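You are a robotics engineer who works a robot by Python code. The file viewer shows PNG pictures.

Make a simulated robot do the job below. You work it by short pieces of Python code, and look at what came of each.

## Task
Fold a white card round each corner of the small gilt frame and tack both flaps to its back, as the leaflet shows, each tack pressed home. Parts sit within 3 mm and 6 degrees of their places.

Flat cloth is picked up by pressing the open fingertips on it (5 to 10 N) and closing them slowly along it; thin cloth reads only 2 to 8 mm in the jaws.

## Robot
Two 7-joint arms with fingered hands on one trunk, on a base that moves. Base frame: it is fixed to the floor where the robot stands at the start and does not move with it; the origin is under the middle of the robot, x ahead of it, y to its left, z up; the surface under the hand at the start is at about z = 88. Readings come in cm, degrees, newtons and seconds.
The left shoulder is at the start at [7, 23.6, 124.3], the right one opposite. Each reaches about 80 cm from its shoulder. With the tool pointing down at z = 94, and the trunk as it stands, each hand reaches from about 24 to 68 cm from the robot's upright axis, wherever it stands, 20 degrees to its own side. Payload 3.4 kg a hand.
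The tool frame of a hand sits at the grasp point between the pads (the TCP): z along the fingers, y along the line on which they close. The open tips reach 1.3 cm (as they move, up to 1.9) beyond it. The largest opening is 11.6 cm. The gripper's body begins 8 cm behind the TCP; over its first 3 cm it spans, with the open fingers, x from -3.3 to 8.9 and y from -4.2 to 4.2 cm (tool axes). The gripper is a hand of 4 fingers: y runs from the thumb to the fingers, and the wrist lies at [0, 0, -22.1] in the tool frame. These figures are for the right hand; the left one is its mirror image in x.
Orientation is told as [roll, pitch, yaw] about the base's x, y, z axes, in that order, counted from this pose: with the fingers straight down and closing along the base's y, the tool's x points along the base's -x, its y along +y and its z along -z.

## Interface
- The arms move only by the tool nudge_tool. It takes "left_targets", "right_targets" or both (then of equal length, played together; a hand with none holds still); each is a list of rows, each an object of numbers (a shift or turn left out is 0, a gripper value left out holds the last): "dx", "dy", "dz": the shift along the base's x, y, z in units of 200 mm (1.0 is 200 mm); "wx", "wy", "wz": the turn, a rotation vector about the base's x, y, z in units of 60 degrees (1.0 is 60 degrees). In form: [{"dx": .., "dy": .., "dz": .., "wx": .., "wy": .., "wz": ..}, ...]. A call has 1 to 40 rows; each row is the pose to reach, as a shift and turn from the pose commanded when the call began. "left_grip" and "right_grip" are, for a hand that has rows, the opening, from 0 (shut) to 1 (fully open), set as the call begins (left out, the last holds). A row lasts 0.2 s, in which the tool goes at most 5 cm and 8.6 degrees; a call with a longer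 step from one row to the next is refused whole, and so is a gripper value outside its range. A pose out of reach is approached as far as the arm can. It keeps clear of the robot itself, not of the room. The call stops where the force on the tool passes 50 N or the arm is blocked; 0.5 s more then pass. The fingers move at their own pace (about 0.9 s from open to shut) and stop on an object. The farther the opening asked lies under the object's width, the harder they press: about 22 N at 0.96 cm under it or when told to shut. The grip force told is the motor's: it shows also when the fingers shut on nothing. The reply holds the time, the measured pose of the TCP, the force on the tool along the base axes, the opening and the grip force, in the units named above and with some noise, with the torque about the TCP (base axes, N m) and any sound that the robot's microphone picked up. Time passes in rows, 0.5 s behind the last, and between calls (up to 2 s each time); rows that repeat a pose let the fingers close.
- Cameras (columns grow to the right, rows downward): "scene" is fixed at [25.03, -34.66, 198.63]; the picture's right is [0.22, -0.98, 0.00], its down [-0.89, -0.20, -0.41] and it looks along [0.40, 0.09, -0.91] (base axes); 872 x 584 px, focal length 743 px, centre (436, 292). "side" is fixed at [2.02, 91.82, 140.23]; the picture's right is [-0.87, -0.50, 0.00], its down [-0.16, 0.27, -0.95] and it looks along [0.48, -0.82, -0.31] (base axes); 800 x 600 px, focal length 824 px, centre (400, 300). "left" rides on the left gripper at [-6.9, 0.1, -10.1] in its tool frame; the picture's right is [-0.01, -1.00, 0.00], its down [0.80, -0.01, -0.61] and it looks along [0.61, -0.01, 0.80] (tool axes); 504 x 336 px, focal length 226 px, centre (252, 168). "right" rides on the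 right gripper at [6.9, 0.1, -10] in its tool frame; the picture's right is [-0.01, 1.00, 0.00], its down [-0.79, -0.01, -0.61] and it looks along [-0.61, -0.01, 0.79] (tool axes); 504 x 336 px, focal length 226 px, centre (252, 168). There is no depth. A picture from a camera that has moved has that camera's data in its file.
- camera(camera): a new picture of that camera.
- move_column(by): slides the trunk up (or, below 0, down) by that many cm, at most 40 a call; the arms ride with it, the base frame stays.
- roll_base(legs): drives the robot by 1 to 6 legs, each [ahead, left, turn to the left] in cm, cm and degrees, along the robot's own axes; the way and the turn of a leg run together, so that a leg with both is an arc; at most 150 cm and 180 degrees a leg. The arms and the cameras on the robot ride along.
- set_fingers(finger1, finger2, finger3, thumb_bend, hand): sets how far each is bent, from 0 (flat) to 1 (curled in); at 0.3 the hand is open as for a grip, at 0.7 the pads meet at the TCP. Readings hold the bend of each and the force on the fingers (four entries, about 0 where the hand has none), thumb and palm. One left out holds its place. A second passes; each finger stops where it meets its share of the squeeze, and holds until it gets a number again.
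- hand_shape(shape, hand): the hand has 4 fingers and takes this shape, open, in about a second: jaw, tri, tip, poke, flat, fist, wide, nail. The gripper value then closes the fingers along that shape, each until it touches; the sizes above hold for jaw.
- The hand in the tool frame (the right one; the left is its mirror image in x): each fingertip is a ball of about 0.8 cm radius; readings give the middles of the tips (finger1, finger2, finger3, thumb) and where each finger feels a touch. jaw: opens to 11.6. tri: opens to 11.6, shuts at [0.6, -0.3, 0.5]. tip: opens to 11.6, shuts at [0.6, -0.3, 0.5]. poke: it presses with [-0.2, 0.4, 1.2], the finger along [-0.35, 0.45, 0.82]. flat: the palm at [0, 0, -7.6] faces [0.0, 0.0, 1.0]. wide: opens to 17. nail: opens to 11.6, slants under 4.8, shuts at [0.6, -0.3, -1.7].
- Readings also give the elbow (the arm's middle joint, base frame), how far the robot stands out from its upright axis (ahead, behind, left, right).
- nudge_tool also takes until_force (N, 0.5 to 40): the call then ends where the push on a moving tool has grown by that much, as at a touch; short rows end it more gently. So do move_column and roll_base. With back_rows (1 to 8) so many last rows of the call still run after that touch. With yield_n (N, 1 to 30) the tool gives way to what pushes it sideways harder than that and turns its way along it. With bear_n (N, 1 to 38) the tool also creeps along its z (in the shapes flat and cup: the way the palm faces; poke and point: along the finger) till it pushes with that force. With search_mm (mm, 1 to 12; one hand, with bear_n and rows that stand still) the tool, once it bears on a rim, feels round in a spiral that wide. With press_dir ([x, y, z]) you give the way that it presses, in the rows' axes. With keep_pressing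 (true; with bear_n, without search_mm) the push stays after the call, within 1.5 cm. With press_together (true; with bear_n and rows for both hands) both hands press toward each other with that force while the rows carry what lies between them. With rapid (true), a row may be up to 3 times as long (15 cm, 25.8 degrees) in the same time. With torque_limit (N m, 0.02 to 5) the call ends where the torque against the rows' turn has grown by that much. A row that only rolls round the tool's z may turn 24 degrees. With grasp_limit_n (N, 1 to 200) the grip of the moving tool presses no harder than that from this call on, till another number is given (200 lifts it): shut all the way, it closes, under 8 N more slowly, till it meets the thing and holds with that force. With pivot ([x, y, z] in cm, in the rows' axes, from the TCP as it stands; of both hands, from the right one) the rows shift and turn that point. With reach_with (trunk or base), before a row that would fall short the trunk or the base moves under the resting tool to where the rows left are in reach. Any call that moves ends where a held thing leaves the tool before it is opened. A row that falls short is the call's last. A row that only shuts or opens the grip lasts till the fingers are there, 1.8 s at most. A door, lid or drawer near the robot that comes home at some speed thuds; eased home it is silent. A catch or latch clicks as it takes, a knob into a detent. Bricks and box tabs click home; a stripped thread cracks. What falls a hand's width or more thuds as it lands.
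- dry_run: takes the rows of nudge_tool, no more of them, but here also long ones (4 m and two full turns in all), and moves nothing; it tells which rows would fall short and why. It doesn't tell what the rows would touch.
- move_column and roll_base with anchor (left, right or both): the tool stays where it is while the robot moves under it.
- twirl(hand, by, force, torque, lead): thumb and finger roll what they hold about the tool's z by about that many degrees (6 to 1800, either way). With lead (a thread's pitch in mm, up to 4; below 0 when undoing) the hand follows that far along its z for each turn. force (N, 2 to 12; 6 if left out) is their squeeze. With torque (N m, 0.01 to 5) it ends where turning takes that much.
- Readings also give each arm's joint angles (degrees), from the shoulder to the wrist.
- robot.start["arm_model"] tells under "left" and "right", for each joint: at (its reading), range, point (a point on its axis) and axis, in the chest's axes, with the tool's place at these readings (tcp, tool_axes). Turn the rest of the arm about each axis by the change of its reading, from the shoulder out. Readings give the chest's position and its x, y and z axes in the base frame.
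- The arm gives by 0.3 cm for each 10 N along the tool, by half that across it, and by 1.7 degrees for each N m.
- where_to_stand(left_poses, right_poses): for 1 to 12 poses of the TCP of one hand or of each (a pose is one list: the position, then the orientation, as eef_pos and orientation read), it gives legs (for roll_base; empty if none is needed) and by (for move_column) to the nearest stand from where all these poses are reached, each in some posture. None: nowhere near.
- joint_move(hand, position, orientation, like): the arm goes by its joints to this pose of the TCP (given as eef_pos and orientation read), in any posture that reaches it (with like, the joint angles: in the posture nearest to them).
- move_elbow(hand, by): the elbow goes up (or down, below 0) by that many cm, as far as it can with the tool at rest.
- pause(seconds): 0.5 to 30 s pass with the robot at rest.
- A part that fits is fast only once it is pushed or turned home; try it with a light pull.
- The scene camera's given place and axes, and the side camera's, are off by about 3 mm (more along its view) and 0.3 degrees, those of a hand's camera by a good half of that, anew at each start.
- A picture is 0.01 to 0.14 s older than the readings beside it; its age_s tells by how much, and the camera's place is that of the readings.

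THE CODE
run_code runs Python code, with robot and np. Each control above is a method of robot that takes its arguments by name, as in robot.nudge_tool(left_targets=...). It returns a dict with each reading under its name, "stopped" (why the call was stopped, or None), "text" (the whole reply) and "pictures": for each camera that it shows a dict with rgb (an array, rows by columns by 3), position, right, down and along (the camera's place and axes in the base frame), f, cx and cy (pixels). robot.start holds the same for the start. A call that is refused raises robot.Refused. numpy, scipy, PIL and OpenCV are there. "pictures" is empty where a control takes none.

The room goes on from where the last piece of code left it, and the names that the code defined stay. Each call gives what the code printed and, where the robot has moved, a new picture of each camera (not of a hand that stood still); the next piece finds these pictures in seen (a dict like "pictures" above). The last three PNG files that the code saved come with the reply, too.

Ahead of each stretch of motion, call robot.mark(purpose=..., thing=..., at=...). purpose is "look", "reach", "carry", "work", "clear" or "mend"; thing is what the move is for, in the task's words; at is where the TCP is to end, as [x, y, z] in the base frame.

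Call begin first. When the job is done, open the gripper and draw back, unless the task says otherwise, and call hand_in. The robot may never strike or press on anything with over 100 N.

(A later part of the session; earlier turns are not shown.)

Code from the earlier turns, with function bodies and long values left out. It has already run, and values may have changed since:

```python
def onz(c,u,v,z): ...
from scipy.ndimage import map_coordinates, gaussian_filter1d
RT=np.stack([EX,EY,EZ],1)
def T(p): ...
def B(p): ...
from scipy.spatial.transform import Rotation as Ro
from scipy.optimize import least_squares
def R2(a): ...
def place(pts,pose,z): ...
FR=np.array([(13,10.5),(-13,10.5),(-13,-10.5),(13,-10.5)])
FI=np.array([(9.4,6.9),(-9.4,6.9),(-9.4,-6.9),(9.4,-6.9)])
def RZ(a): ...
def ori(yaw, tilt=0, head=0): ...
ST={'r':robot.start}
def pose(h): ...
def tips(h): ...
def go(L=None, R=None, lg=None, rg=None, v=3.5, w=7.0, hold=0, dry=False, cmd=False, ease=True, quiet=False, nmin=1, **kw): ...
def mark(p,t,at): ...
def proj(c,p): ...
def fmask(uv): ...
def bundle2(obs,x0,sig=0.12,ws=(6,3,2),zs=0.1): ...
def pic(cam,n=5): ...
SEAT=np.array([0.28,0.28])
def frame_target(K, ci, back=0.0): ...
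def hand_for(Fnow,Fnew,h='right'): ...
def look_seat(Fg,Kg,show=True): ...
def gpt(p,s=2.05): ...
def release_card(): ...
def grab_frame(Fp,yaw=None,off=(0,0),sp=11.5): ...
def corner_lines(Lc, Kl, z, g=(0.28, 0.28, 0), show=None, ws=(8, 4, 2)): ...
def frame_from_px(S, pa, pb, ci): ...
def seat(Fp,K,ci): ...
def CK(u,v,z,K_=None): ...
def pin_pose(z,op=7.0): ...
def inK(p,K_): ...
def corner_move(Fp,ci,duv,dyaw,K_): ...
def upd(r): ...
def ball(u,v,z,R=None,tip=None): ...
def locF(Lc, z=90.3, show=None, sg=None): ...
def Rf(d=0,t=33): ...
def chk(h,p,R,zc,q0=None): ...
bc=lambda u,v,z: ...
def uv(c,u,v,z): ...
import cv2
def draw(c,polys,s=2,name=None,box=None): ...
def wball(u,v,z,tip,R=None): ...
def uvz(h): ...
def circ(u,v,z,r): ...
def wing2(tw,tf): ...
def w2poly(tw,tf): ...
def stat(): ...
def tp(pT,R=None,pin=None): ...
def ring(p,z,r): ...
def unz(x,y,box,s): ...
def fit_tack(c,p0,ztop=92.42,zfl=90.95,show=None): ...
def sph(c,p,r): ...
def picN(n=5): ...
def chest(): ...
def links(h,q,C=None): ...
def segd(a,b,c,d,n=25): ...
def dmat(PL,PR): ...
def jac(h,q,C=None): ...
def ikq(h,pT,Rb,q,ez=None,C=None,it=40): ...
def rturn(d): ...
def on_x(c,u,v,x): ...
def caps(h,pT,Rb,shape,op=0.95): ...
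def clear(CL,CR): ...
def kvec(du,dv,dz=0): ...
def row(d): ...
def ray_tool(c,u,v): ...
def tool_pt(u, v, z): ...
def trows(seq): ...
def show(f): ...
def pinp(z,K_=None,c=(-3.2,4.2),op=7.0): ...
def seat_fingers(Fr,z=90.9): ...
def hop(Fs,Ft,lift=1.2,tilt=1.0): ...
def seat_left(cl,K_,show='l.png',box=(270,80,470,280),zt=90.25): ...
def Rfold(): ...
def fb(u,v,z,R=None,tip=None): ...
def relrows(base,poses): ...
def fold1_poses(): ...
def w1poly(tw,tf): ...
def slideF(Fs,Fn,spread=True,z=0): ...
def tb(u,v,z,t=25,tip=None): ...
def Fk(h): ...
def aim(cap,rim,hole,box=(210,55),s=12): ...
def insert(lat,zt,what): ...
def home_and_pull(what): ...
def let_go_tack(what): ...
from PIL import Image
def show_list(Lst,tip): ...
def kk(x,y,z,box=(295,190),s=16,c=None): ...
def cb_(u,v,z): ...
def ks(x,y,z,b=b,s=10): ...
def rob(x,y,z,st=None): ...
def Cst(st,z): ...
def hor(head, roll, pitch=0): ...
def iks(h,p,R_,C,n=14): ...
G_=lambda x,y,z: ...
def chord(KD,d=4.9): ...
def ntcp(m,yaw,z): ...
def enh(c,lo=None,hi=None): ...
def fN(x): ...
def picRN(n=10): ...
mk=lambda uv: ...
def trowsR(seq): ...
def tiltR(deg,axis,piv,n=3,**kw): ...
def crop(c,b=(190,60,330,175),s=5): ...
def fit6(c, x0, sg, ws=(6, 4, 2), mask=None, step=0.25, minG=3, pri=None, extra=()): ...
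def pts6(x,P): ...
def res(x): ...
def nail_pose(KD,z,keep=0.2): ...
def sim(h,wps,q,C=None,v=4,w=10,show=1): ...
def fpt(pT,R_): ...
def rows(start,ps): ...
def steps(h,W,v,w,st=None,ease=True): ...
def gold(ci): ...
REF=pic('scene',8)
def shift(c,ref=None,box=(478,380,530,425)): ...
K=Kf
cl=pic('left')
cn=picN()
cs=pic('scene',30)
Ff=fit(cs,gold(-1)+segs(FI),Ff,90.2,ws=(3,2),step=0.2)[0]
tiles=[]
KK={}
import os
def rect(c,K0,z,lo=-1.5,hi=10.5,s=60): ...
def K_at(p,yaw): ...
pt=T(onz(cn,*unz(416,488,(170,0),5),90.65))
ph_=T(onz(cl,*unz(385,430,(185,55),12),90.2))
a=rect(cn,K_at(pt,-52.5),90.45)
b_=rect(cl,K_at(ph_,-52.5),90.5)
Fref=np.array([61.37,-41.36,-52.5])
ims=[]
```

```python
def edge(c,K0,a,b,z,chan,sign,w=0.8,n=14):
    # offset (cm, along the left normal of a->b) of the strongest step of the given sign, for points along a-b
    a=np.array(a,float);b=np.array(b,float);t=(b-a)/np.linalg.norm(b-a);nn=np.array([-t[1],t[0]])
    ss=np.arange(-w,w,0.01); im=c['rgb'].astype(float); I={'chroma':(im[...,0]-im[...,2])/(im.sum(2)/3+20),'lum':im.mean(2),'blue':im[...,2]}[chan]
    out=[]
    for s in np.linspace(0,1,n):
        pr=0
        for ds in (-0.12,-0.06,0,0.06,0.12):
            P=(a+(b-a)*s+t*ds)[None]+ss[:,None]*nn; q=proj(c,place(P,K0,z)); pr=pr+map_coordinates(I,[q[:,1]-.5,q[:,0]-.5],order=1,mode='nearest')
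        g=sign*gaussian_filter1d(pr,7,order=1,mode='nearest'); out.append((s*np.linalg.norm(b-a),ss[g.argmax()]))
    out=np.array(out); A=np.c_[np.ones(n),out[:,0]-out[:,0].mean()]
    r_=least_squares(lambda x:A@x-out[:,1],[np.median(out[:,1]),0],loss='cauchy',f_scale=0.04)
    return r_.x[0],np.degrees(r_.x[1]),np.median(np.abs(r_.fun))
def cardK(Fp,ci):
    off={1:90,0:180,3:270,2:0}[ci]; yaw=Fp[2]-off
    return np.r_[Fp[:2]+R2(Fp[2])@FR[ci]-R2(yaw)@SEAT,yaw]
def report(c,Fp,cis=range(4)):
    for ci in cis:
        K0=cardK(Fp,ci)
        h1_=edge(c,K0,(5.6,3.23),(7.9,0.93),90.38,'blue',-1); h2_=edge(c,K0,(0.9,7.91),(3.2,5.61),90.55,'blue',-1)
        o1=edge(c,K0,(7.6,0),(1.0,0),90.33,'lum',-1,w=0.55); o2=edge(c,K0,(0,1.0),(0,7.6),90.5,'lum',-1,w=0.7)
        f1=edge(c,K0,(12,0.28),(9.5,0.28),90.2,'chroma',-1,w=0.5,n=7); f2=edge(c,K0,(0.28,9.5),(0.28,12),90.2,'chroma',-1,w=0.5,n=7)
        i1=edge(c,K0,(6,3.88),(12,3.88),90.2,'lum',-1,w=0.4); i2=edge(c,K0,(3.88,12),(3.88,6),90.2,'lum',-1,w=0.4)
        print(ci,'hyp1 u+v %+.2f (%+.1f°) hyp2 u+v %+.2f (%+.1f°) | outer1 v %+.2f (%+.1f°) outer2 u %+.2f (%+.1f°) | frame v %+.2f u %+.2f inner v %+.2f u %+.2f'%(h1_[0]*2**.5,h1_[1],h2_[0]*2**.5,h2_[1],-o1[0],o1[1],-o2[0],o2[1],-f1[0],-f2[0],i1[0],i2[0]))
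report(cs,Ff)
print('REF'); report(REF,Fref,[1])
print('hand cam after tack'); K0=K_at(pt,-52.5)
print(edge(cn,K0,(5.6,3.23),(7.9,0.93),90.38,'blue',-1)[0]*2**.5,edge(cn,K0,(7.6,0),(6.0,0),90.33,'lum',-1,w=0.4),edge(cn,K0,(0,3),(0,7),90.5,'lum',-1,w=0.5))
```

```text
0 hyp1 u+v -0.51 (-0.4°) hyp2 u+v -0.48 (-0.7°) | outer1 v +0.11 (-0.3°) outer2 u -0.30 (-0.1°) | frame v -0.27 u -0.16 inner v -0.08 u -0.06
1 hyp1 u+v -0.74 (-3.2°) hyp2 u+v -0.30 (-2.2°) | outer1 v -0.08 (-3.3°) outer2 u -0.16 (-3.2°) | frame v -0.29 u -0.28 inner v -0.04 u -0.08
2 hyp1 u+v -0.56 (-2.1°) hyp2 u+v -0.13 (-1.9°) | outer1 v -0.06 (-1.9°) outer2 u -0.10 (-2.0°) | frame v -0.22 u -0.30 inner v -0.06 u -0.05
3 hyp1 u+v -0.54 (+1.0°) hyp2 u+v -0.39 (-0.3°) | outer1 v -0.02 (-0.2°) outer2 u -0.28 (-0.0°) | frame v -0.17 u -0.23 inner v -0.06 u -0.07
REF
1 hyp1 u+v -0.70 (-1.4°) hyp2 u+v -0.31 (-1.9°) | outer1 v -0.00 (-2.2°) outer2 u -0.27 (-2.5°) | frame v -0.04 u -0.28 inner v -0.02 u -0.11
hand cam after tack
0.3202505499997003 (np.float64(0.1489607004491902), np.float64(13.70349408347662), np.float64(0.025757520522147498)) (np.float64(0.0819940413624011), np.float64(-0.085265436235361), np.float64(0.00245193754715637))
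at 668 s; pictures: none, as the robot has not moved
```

```python
KK={ci:cardK(Ff,ci) for ci in range(4)}; print(KK)
def comp(psi,t_along,h_along,t_roll,h_roll):
    A=lambda t,h:RT@Ro.from_rotvec(RZ(h)@np.array([0,-1.,0])*np.radians(t)).as_matrix()@RT.T
    return A(t_roll,h_roll)@A(t_along,h_along)@ori(psi)
def tipsT(o,h):
    y=o/2+0.8; s=1 if h=='right' else -1
    return np.array([[1.9*s,y,.48],[-1.9*s,y,.48],[-1.9*s,-y,.48],[1.9*s,-y,.48]])
CFG={3:('right',comp(KK[3][2]+90+6,30,KK[3][2]-90,12,KK[3][2]),10,1,3.0),
     2:('right',ori(KK[2][2]+180),2.4,0,1.4),
     1:('left',ori(KK[1][2]+180),2.4,2,None),
     0:('left',comp(KK[0][2]-90,30,KK[0][2]+90,12,KK[0][2]),10,3,2.8)}
def pp(ci,u,z=89.05,v=None):
    h,R_,o,k,v0=CFG[ci]; v=v0 if v is None else v
    return T(B(CK(u,v,z,KK[ci]))-R_@tipsT(o,h)[k]),R_
CFG[1]=CFG[1][:3]+(2,1.4)
C=Cst((18.1,-14.7,-24.45),124)
for ci in (3,2,1,0):
    h,R_,o,k,v0=CFG[ci]; p,_=pp(ci,-0.98)
    q,P_,e=ikq(h,p,R_,np.array(ST['r'][h+'_joint angles']),None,C)
    cam=B(p)+R_@np.array([6.9 if h=='right' else -6.9,0.1,-10])
    print(ci,h,p.round(1),q.round(),'err',round(e,2),'elbow',P_[3].round(1),'wrist',P_[5].round(1),'cam uvz',inK(cam,KK[ci]).round(1))
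    print('    tips uvz',[inK(B(p)+R_@t,KK[ci]).round(1).tolist() for t in tipsT(o,h)])
```

```text
{0: array([  83.81,  -30.73, -180.94]), 1: array([ 57.26, -30.29, -90.94]), 2: array([ 56.9 , -51.85,  -0.94]), 3: array([  83.46,  -52.28, -270.94])}
3 right [ 81.4 -47.6  91.3] [  75.  -10.  -74.    3.  -89.   50. -113.] err 0.82 elbow [ 41.4 -42.8 118. ] wrist [ 69.6 -51.1 109.8] cam uvz [  2.7   1.2 103.3]
    tips uvz [[-1.0, -0.3, 91.0], [-1.0, 3.0, 89.0], [10.4, 4.1, 90.9], [10.4, 0.8, 92.8]]
2 right [ 54.1 -48.4  89.5] [  77.   42.  -96.   98. -102.   77.  -55.] err 0.0 elbow [ 28.  -62.5 118.8] wrist [ 54.1 -48.4 111.7] cam uvz [ 4.   3.3 99.5]
    tips uvz [[-1.0, 1.4, 89.0], [-4.8, 1.4, 89.0], [-4.8, 5.4, 89.0], [-1.0, 5.4, 89.0]]
1 left [ 56.7 -27.4  89.5] [  76.   26.  -97.  103. -105.   80.  103.] err 0.0 elbow [ 61.1   2.2 117.6] wrist [ 56.7 -27.4 111.7] cam uvz [-9.8 -0.7 99.5]
    tips uvz [[-4.8, -2.6, 89.0], [-1.0, -2.6, 89.0], [-1.0, 1.4, 89.0], [-4.8, 1.4, 89.0]]
0 left [ 79.3 -34.9  91.6] [ 75.   1. -77.  11. -72.  72.  28.] err 0.06 elbow [ 57.6  -9.2 117.5] wrist [ 83.4 -23.8 110.4] cam uvz [ 3.4 -6.8 96.7]
    tips uvz [[10.4, 2.8, 91.5], [10.0, 6.1, 93.3], [-1.4, 6.1, 90.9], [-1.0, 2.8, 89.0]]
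at 668 s; pictures: none, as the robot has not moved
```

```python
CFG[2]=('right',comp(KK[2][2]+180,25,KK[2][2]-90,0,0),4.0,0,2.0)
look=pp(2,6.0,95.0); hov=pp(2,-2.1,92.0); dn=pp(2,-2.1,89.05); en=pp(2,-0.8,89.05)
RW=[(np.array([59.5,-28,100.]),comp(188,12,269,0,0)),look]
q=np.array(ST['r']['right_joint angles'])
for p,R_ in RW+[hov,dn,en]:
    q,P_,e=ikq('right',p,R_,q); print(p.round(1),q.round(),round(e,2),P_[3].round(1),[inK(B(p)+R_@t,KK[2]).round(1).tolist() for t in tipsT(4,'right')])
t_=go(R=RW+[hov,dn,en],dry=True); print(t_)
if t_.startswith('every'):
    mark('mend','fourth white card',dn[0])
    go(R=RW,rg=4.0,v=3.2,quiet=True); stat(); print(T(np.array(ST['r']['right_elbow'])),ST['r']['right_fingertips'])
    cr=pic('right',12); crn=picRN(12); cs2=pic('scene',12)
    Image.fromarray(np.hstack([rect(cr,KK[2],90.4),rect(cs2,KK[2],90.4)])).save('a.png')
```

```text
[ 59.5 -28.  100. ] [ 89.  26. -94.  60. -99.  92. -70.] 0.0 [ 31.4 -34.9 123.7] [[4.5, 21.4, 100.0], [0.8, 20.8, 100.2], [-0.1, 26.2, 99.0], [3.6, 26.8, 98.9]]
[ 61.1 -47.2  94.3] [  82.   23. -100.   28. -107.   79.  -86.] 0.0 [ 31.6 -33.8 120.3] [[6.0, 2.0, 95.0], [2.2, 2.0, 95.0], [2.2, 7.1, 92.6], [6.0, 7.1, 92.6]]
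[ 53.  -47.   91.3] [  83.   48. -103.   71. -112.   80.  -66.] 0.0 [ 24.8 -43.3 121.1] [[-2.1, 2.0, 92.0], [-5.9, 2.0, 92.0], [-5.9, 7.1, 89.6], [-2.1, 7.1, 89.6]]
[ 53.  -47.   88.3] [  80.   46. -104.   67. -113.   77.  -66.] 0.0 [ 25.3 -42.6 119.9] [[-2.1, 2.0, 89.0], [-5.9, 2.0, 89.0], [-5.9, 7.1, 86.7], [-2.1, 7.1, 86.7]]
[ 54.3 -47.1  88.3] [  80.   43. -104.   62. -112.   76.  -68.] 0.0 [ 26.3 -41.5 119.6] [[-0.8, 2.0, 89.0], [-4.6, 2.0, 89.0], [-4.6, 7.1, 86.7], [-0.8, 7.1, 86.7]]
every row is in reach
right fingertips at the last pose, as now bent (base frame): [[47.5, -60.5, 90.3], [43.7, -59.9, 90.4], [45.5, -49.6, 85.4], [49.2, -50.2, 85.5]]
stopped: None | FL [-0.1, -0.2, 0.1] FR [-0.1, -0.1, -1.4] | w 10.08 3.86 | clock 671.7
[ 31.11 -35.26 120.62] [[1.92, 2.74, 0.46], [-1.92, 2.75, 0.44], [-1.91, -2.74, 0.47], [1.86, -2.85, 0.57]]
at 672 s; pictures: scene, right, side, a.png
```

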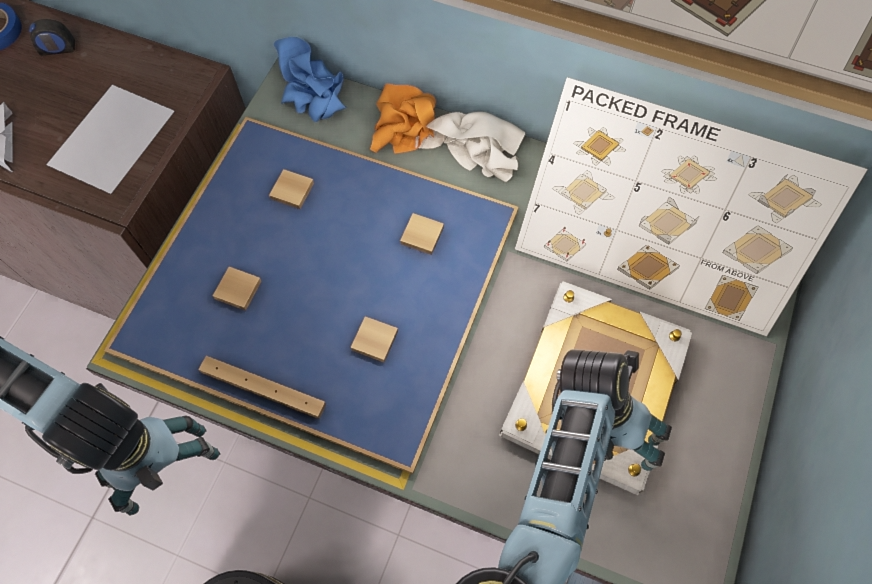

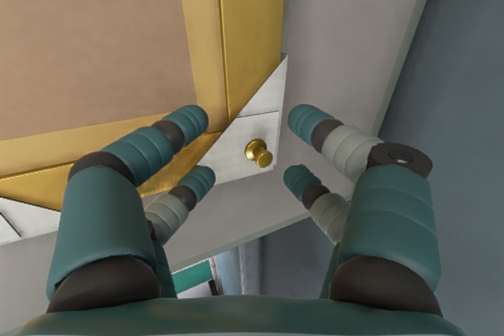

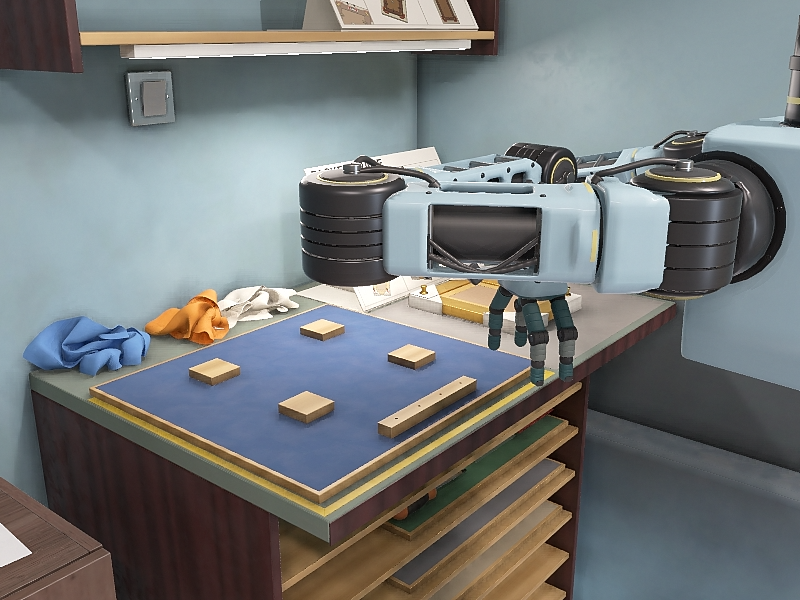

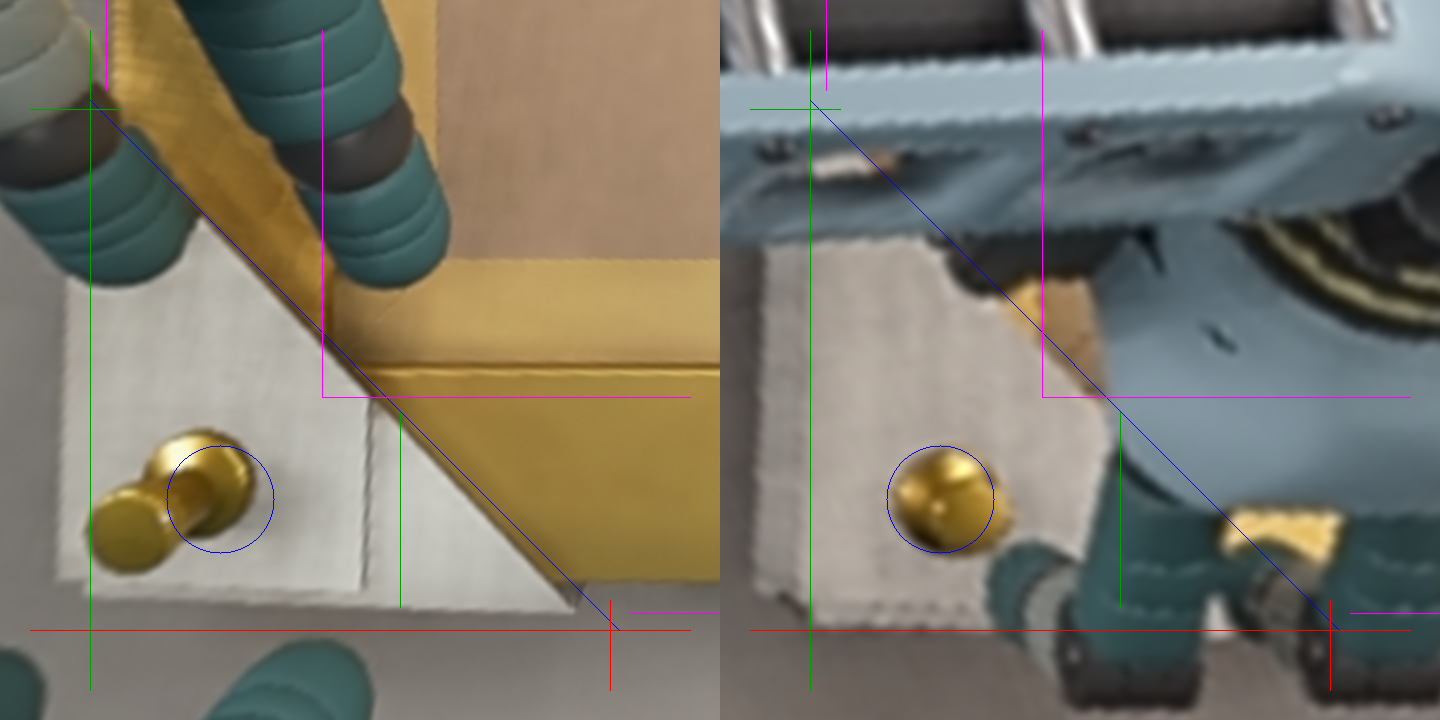

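```python
CFG[2]=('right',comp(KK[2][2]+180,4,KK[2][2],0,0),2.6,0,1.3)
w1_=pp(2,-0.5,94.3); hov=pp(2,-2.1,92.0); dn=pp(2,-2.0,89.2); en=pp(2,-0.8,89.2)
q=np.array(ST['r']['right_joint angles']); ok=True
for p,R_ in [w1_,hov,dn,en]:
    q,P_,e=ikq('right',p,R_,q); tt=np.array([inK(B(p)+R_@t,KK[2]) for t in tipsT(2.6,'right')]); print(p.round(1),q.round(),round(e,2),P_[3].round(1),tt.round(1).tolist()); ok&=tt[:,2].min()>88.85 and P_[3][1]>-58
t_=go(R=[w1_,hov,dn,en],dry=True); print(t_)
def uvK(h,ci): return np.array([inK(B(t),KK[ci]) for t in tips(h)]).round(2)
if t_.startswith('every') and ok:
    mark('mend','fourth white card',dn[0])
    go(R=[w1_,hov],rg=2.6,v=2.0,quiet=True); stat(); print(uvK('right',2))
    if ST['r']['stopped'] is None and uvK('right',2)[:,0].max()<-1.7:
        go(R=[dn],v=0.8,until_force=3,quiet=True); stat(); print(uvK('right',2))
    crn=picRN(12); draw(crn,[],4,'r.png',(130,0,380,170)); Image.fromarray(rect(crn,KK[2],90.4,lo=-3,hi=7,s=90)).save('a.png')
```

```text
[ 54.5 -48.4  94.6] [ 81.  53. -90.  59. -91.  77. -90.] 0.0 [ 23.  -45.1 121.3] [[-0.5, 1.3, 94.3], [-4.3, 1.3, 94.0], [-4.3, 5.5, 94.0], [-0.5, 5.5, 94.3]]
[ 52.9 -48.4  92.3] [ 79.  56. -91.  63. -91.  74. -88.] 0.0 [ 21.6 -46.  120.7] [[-2.1, 1.3, 92.0], [-5.9, 1.3, 91.7], [-5.9, 5.5, 91.7], [-2.1, 5.5, 92.0]]
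[ 53.  -48.4  89.5] [ 76.  54. -91.  60. -91.  71. -89.] 0.0 [ 22.2 -45.4 119.6] [[-2.0, 1.3, 89.2], [-5.8, 1.3, 88.9], [-5.8, 5.5, 88.9], [-2.0, 5.5, 89.2]]
[ 54.2 -48.4  89.5] [ 76.  51. -91.  55. -90.  71. -91.] 0.0 [ 23.5 -44.5 119.4] [[-0.8, 1.3, 89.2], [-4.6, 1.3, 88.9], [-4.6, 5.5, 88.9], [-0.8, 5.5, 89.2]]
every row is in reach
right fingertips at the last pose, as now bent (base frame): [[47.7, -58.9, 89.2], [44.0, -58.4, 88.9], [44.9, -52.9, 88.9], [48.7, -53.5, 89.2]]
stopped: None | FL [0.6, -0.3, -0.1] FR [-0.5, 1.2, -0.5] | w 10.08 2.67 | clock 674.5
[[-2.07  1.36 91.87]
 [-5.89  1.38 91.72]
 [-5.87  5.68 91.63]
 [-2.08  5.65 91.85]]
stopped: None | FL [-0.7, -0.3, -0.3] FR [0.2, 0.1, 0.2] | w 10.08 2.67 | clock 676.2
[[-1.98  1.33 89.29]
 [-5.79  1.35 89.1 ]
 [-5.78  5.65 89.04]
 [-2.    5.62 89.29]]
at 676 s; pictures: scene, right, side, r.png, a.png
```

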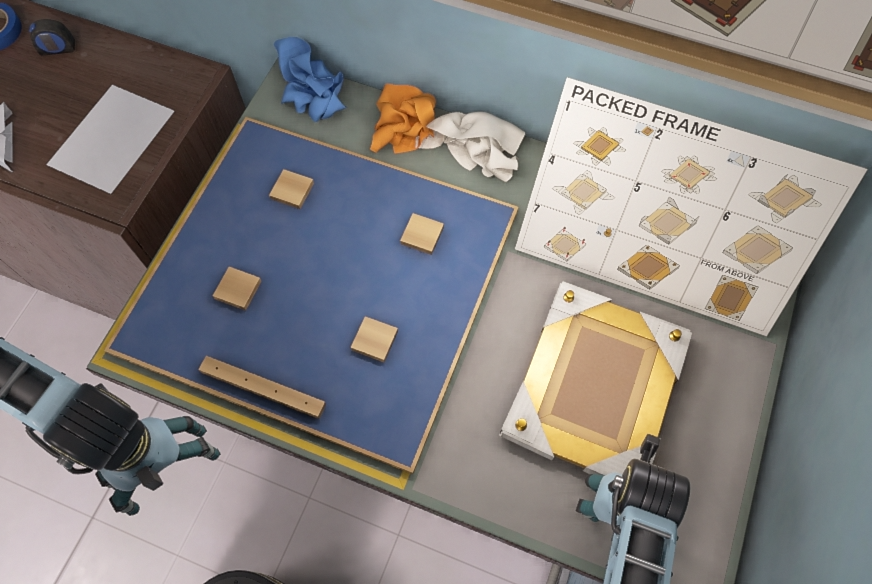

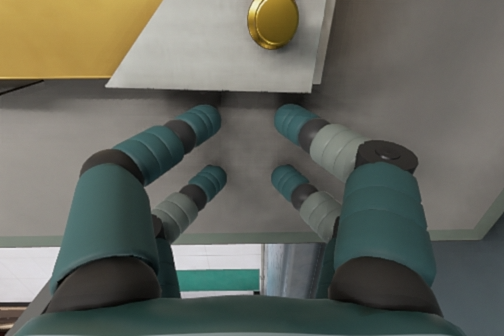

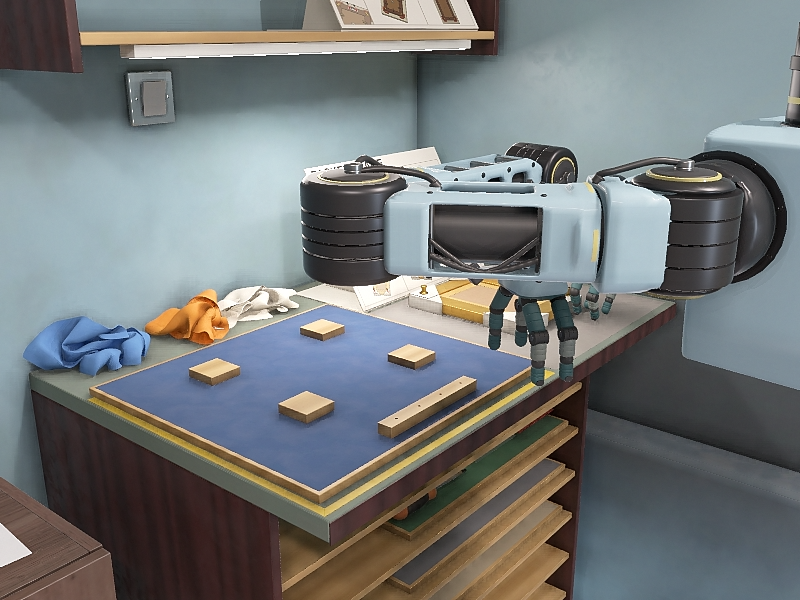

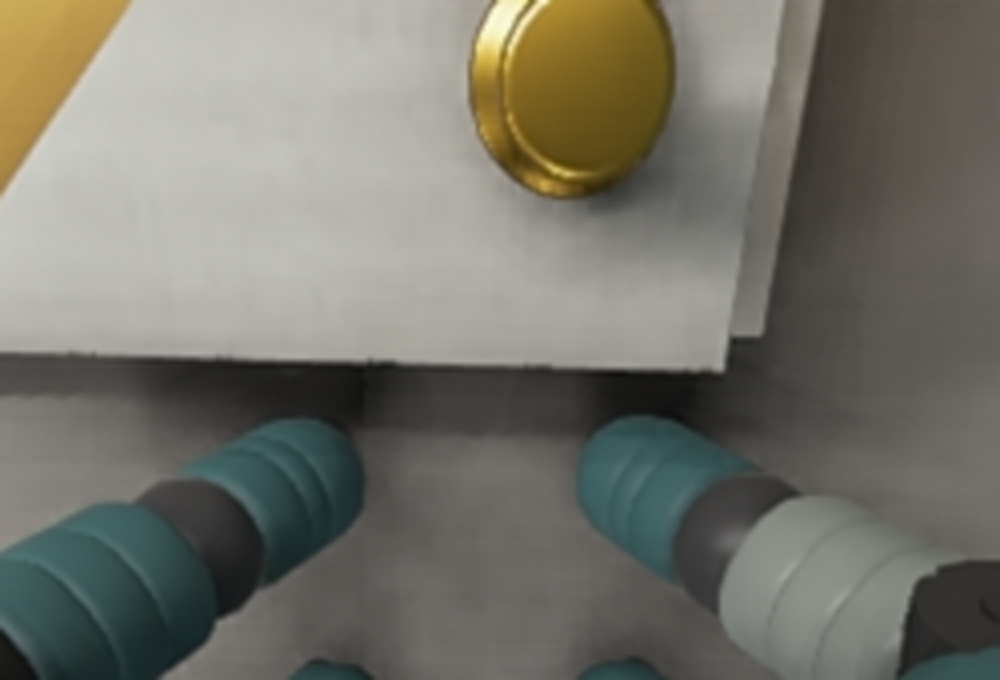

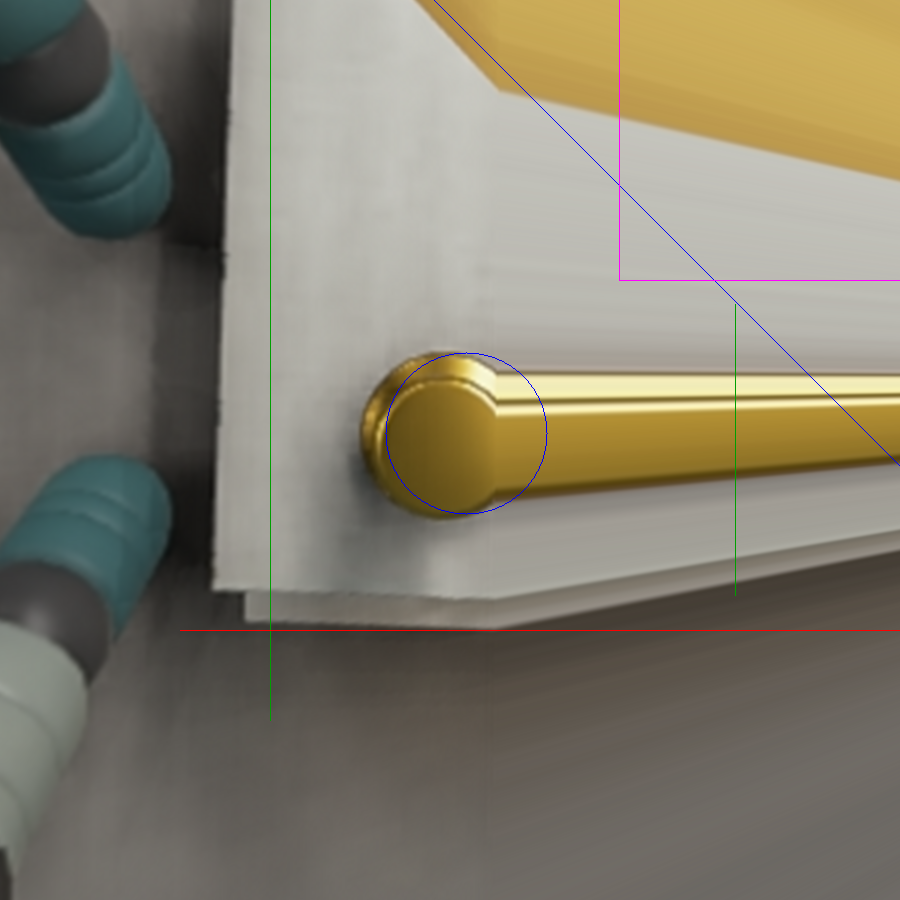

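```python
S0=pic('scene',12)
BOX={0:(545,283,600,322),1:(503,405,550,445),2:(605,455,655,490),3:(655,318,692,360),'f':(545,345,600,420)}
def kv(ci,du,dv=0,dz=0): return B(CK(du,dv,dz,KK[ci]))-B(CK(0,0,0,KK[ci]))
def push(h,ci,d,n=3,**kw):
    mark('mend',{2:'fourth',3:'third',0:'second',1:'first'}[ci]+' white card',T(pose(h)[0]+kv(ci,d)))
    r=robot.nudge_tool(**{h+'_targets':[row(kv(ci,d*s)) for s in np.arange(1,n+1)/n]},**kw); upd(r); stat(); print(uvK(h,ci))
push('right',2,0.9,4,until_force=4)
crn=picRN(12); Image.fromarray(rect(crn,KK[2],90.4,lo=-3,hi=7,s=90)).save('a.png')
c_=pic('scene',12); print({k:shift(c_,S0,BOX[k]) for k in (0,1,3,'f')})
```

```text
stopped: None | FL [-0.1, 0.0, -1.0] FR [-0.2, -0.4, -0.5] | w 10.08 2.67 | clock 677.4
[[-1.16  1.51 89.25]
 [-4.98  1.52 89.06]
 [-4.97  5.83 89.  ]
 [-1.19  5.8  89.25]]
{0: array([-0.01, -0.  ], dtype=float32), 1: array([ 0., -0.], dtype=float32), 3: array([-0.02, -0.01], dtype=float32), 'f': array([ 0., -0.], dtype=float32)}
at 677 s; pictures: scene, right, side, a.png
```

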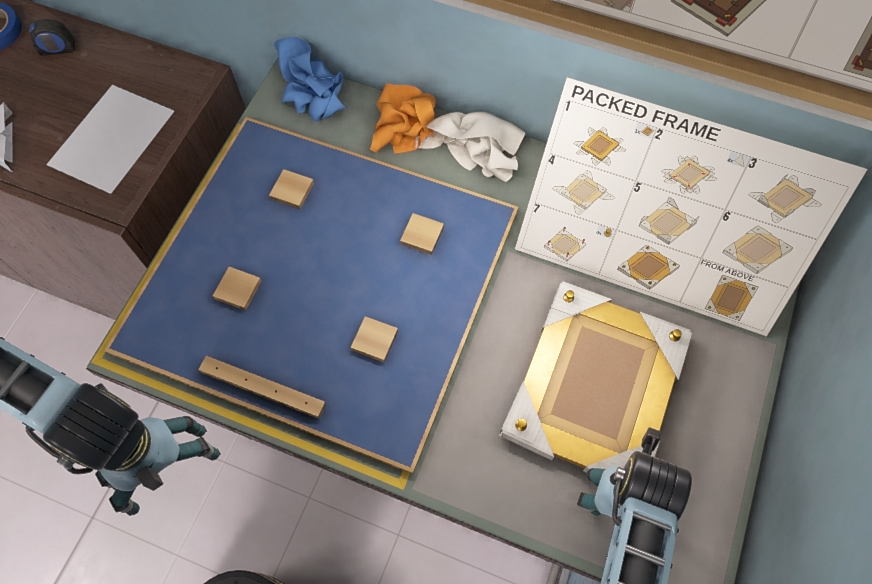

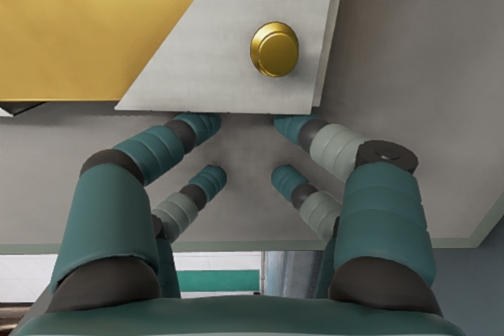

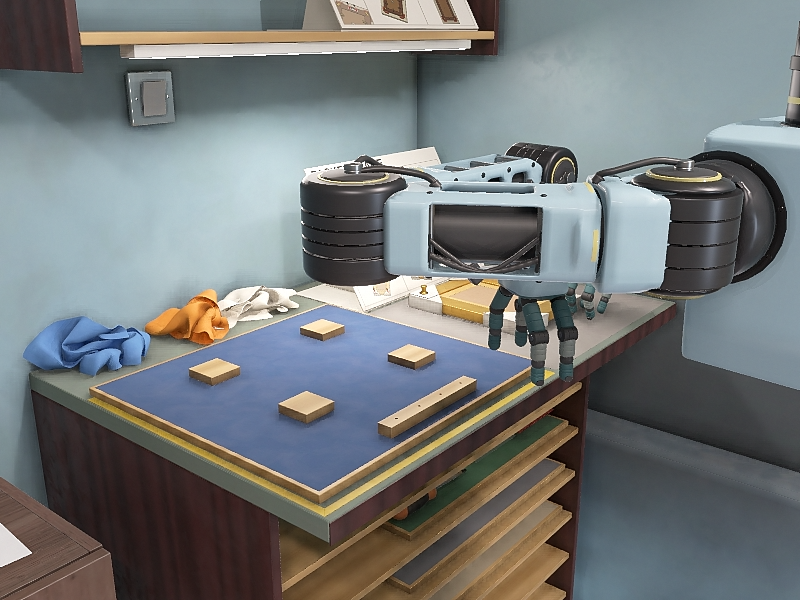

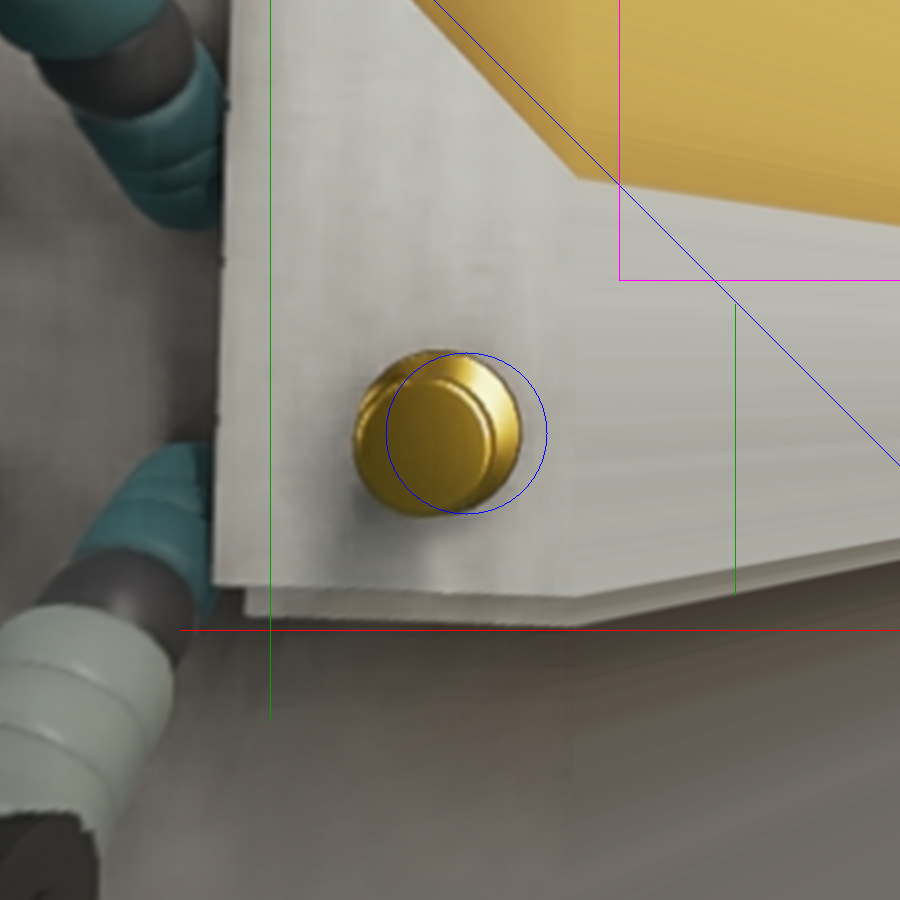

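```python
push('right',2,0.32,2,until_force=4); print(ST['r'].get('right_touch'),ST['r']['right_finger forces'])
crn=picRN(12); Image.fromarray(rect(crn,KK[2],90.4,lo=-3,hi=7,s=90)).save('a.png')
c_=pic('scene',12); print({k:shift(c_,S0,BOX[k]) for k in (0,1,3,'f')})
```

```text
stopped: None | FL [0.0, 0.3, 0.6] FR [-1.2, 1.0, -0.5] | w 10.08 2.67 | clock 678.2
[[-0.74  1.38 89.24]
 [-4.56  1.41 89.05]
 [-4.54  5.71 88.99]
 [-0.76  5.67 89.24]]
[[2.51, 2.14, 0.63], None, None, None] [1.1, 0.1, 0.0, 0.1, 0.3, 0.0]
{0: array([-0.03, -0.07], dtype=float32), 1: array([ 0.06, -0.06], dtype=float32), 3: array([ 0.01, -0.04], dtype=float32), 'f': array([ 0.01, -0.  ], dtype=float32)}
at 678 s; pictures: scene, side, a.png
```

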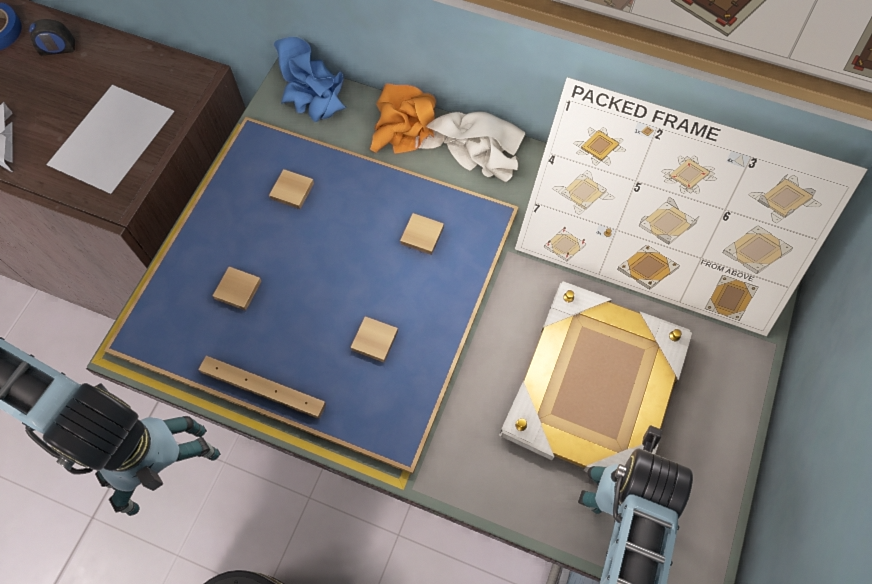

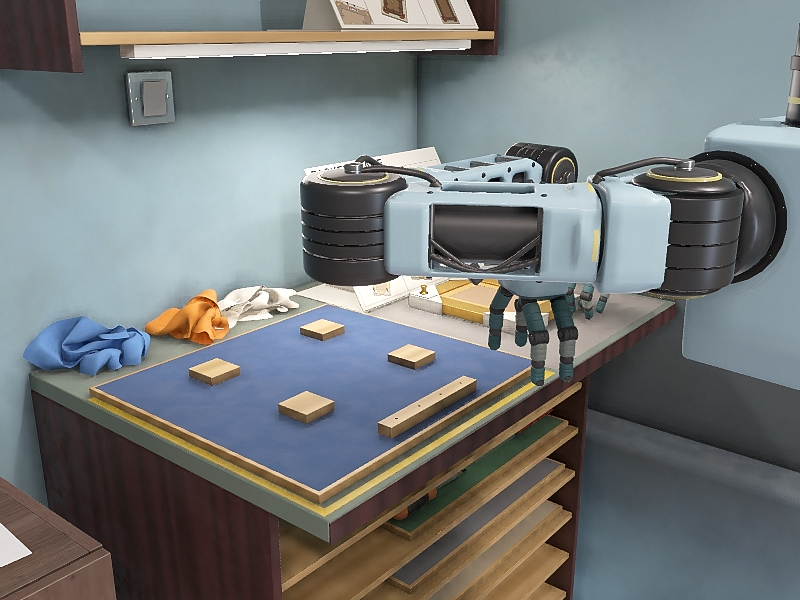

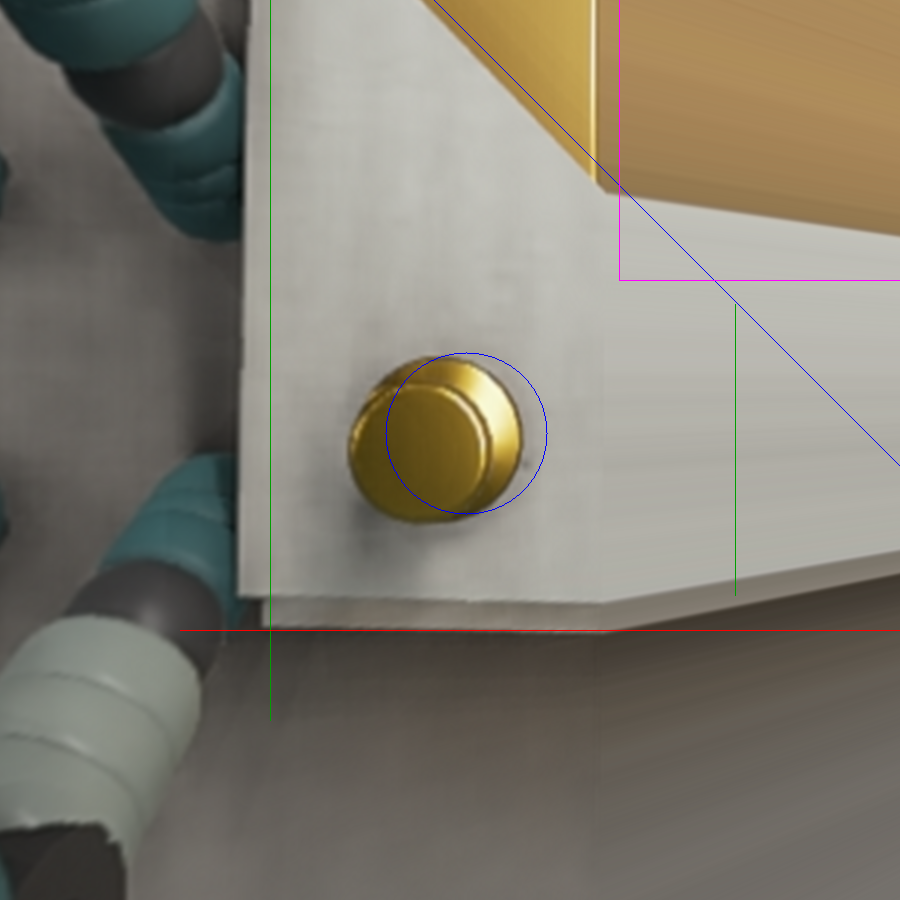

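```python
push('right',2,0.12,1); print(ST['r'].get('right_touch'),ST['r']['right_finger forces'])
crn=picRN(12); Image.fromarray(rect(crn,KK[2],90.4,lo=-3,hi=7,s=90)).save('a.png')
c_=pic('scene',12); print({k:shift(c_,S0,BOX[k]) for k in (0,1,3,'f')})
```

```text
stopped: None | FL [0.4, 0.0, 0.2] FR [-2.1, -0.8, 0.3] | w 10.08 2.68 | clock 678.8
[[-0.73  1.35 89.34]
 [-4.54  1.37 89.15]
 [-4.52  5.67 89.09]
 [-0.71  5.61 89.43]]
[[2.62, 2.11, 0.54], None, None, [2.63, -2.07, 0.58]] [0.9, 0.0, 0.0, 0.0, 0.8, 0.0]
{0: array([-0.04, -0.11], dtype=float32), 1: array([ 0.13, -0.07], dtype=float32), 3: array([ 0.07, -0.14], dtype=float32), 'f': array([ 0.04, -0.08], dtype=float32)}
at 679 s; pictures: scene, side, a.png
```

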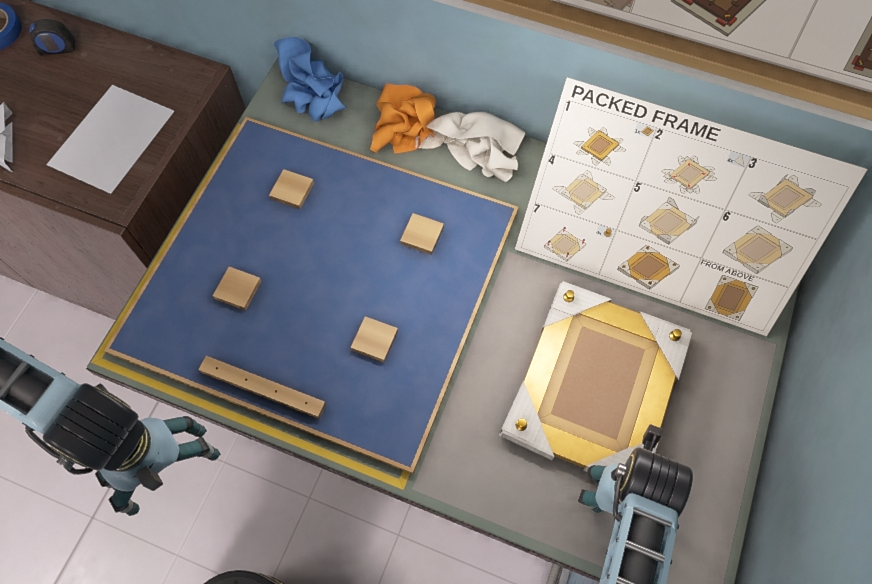

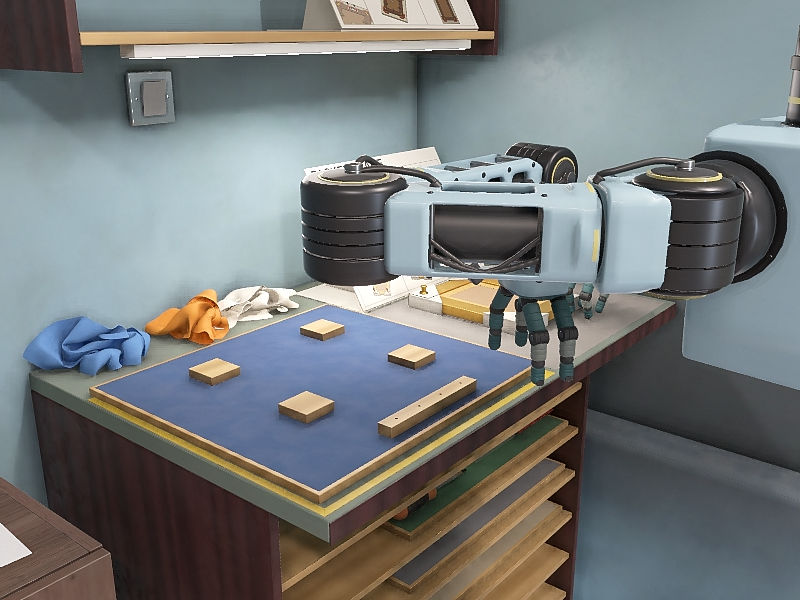

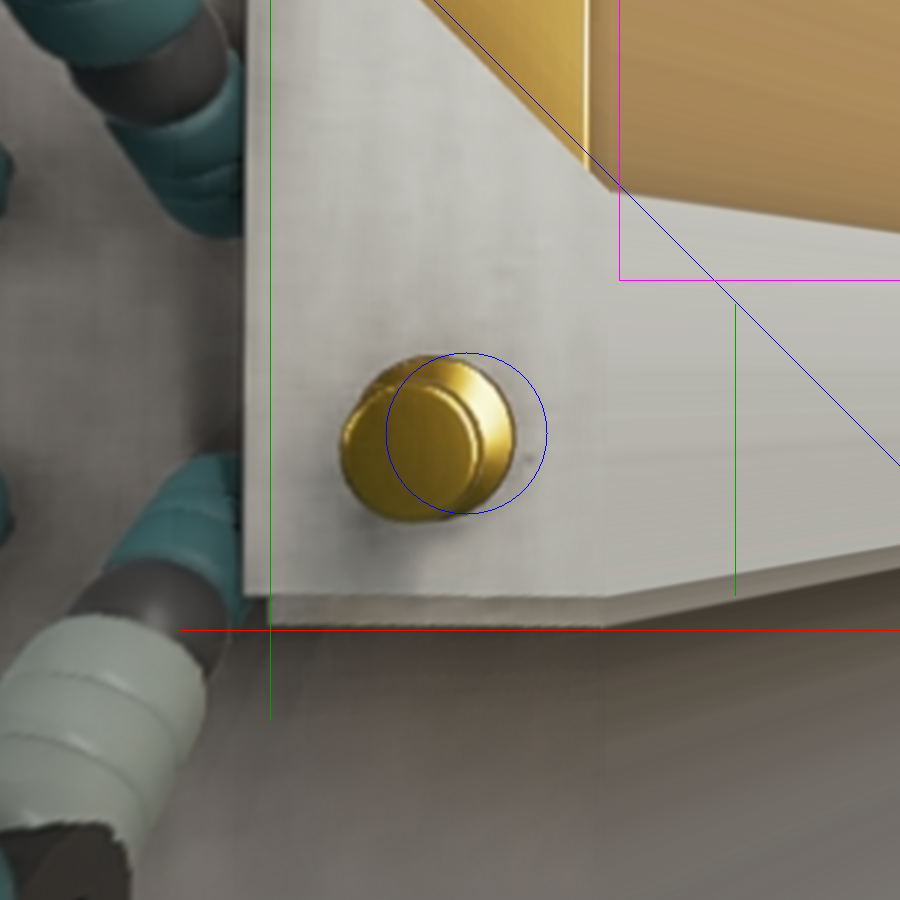

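```python
p=T(pose('right')[0]); U=T(kv(2,1.0))
mark('clear','fourth white card',p+[0,0,4.5])
go(R=[(p-0.7*U+[0,0,0.1],None),(p-0.8*U+[0,0,2.5],None),(p+0.6*U+[0,0,5.0],None)],v=1.3,quiet=True); stat(); print(uvK('right',2))
crn=picRN(12); Image.fromarray(rect(crn,KK[2],90.4,lo=-3,hi=7,s=90)).save('a.png')
```

```text
stopped: None | FL [0.8, 0.1, -0.3] FR [-0.7, 0.0, -0.2] | w 10.08 2.68 | clock 680.5
[[-0.1   1.24 94.3 ]
 [-3.92  1.26 94.11]
 [-3.91  5.56 94.05]
 [-0.09  5.5  94.39]]
at 681 s; pictures: scene, right, side, a.png
```

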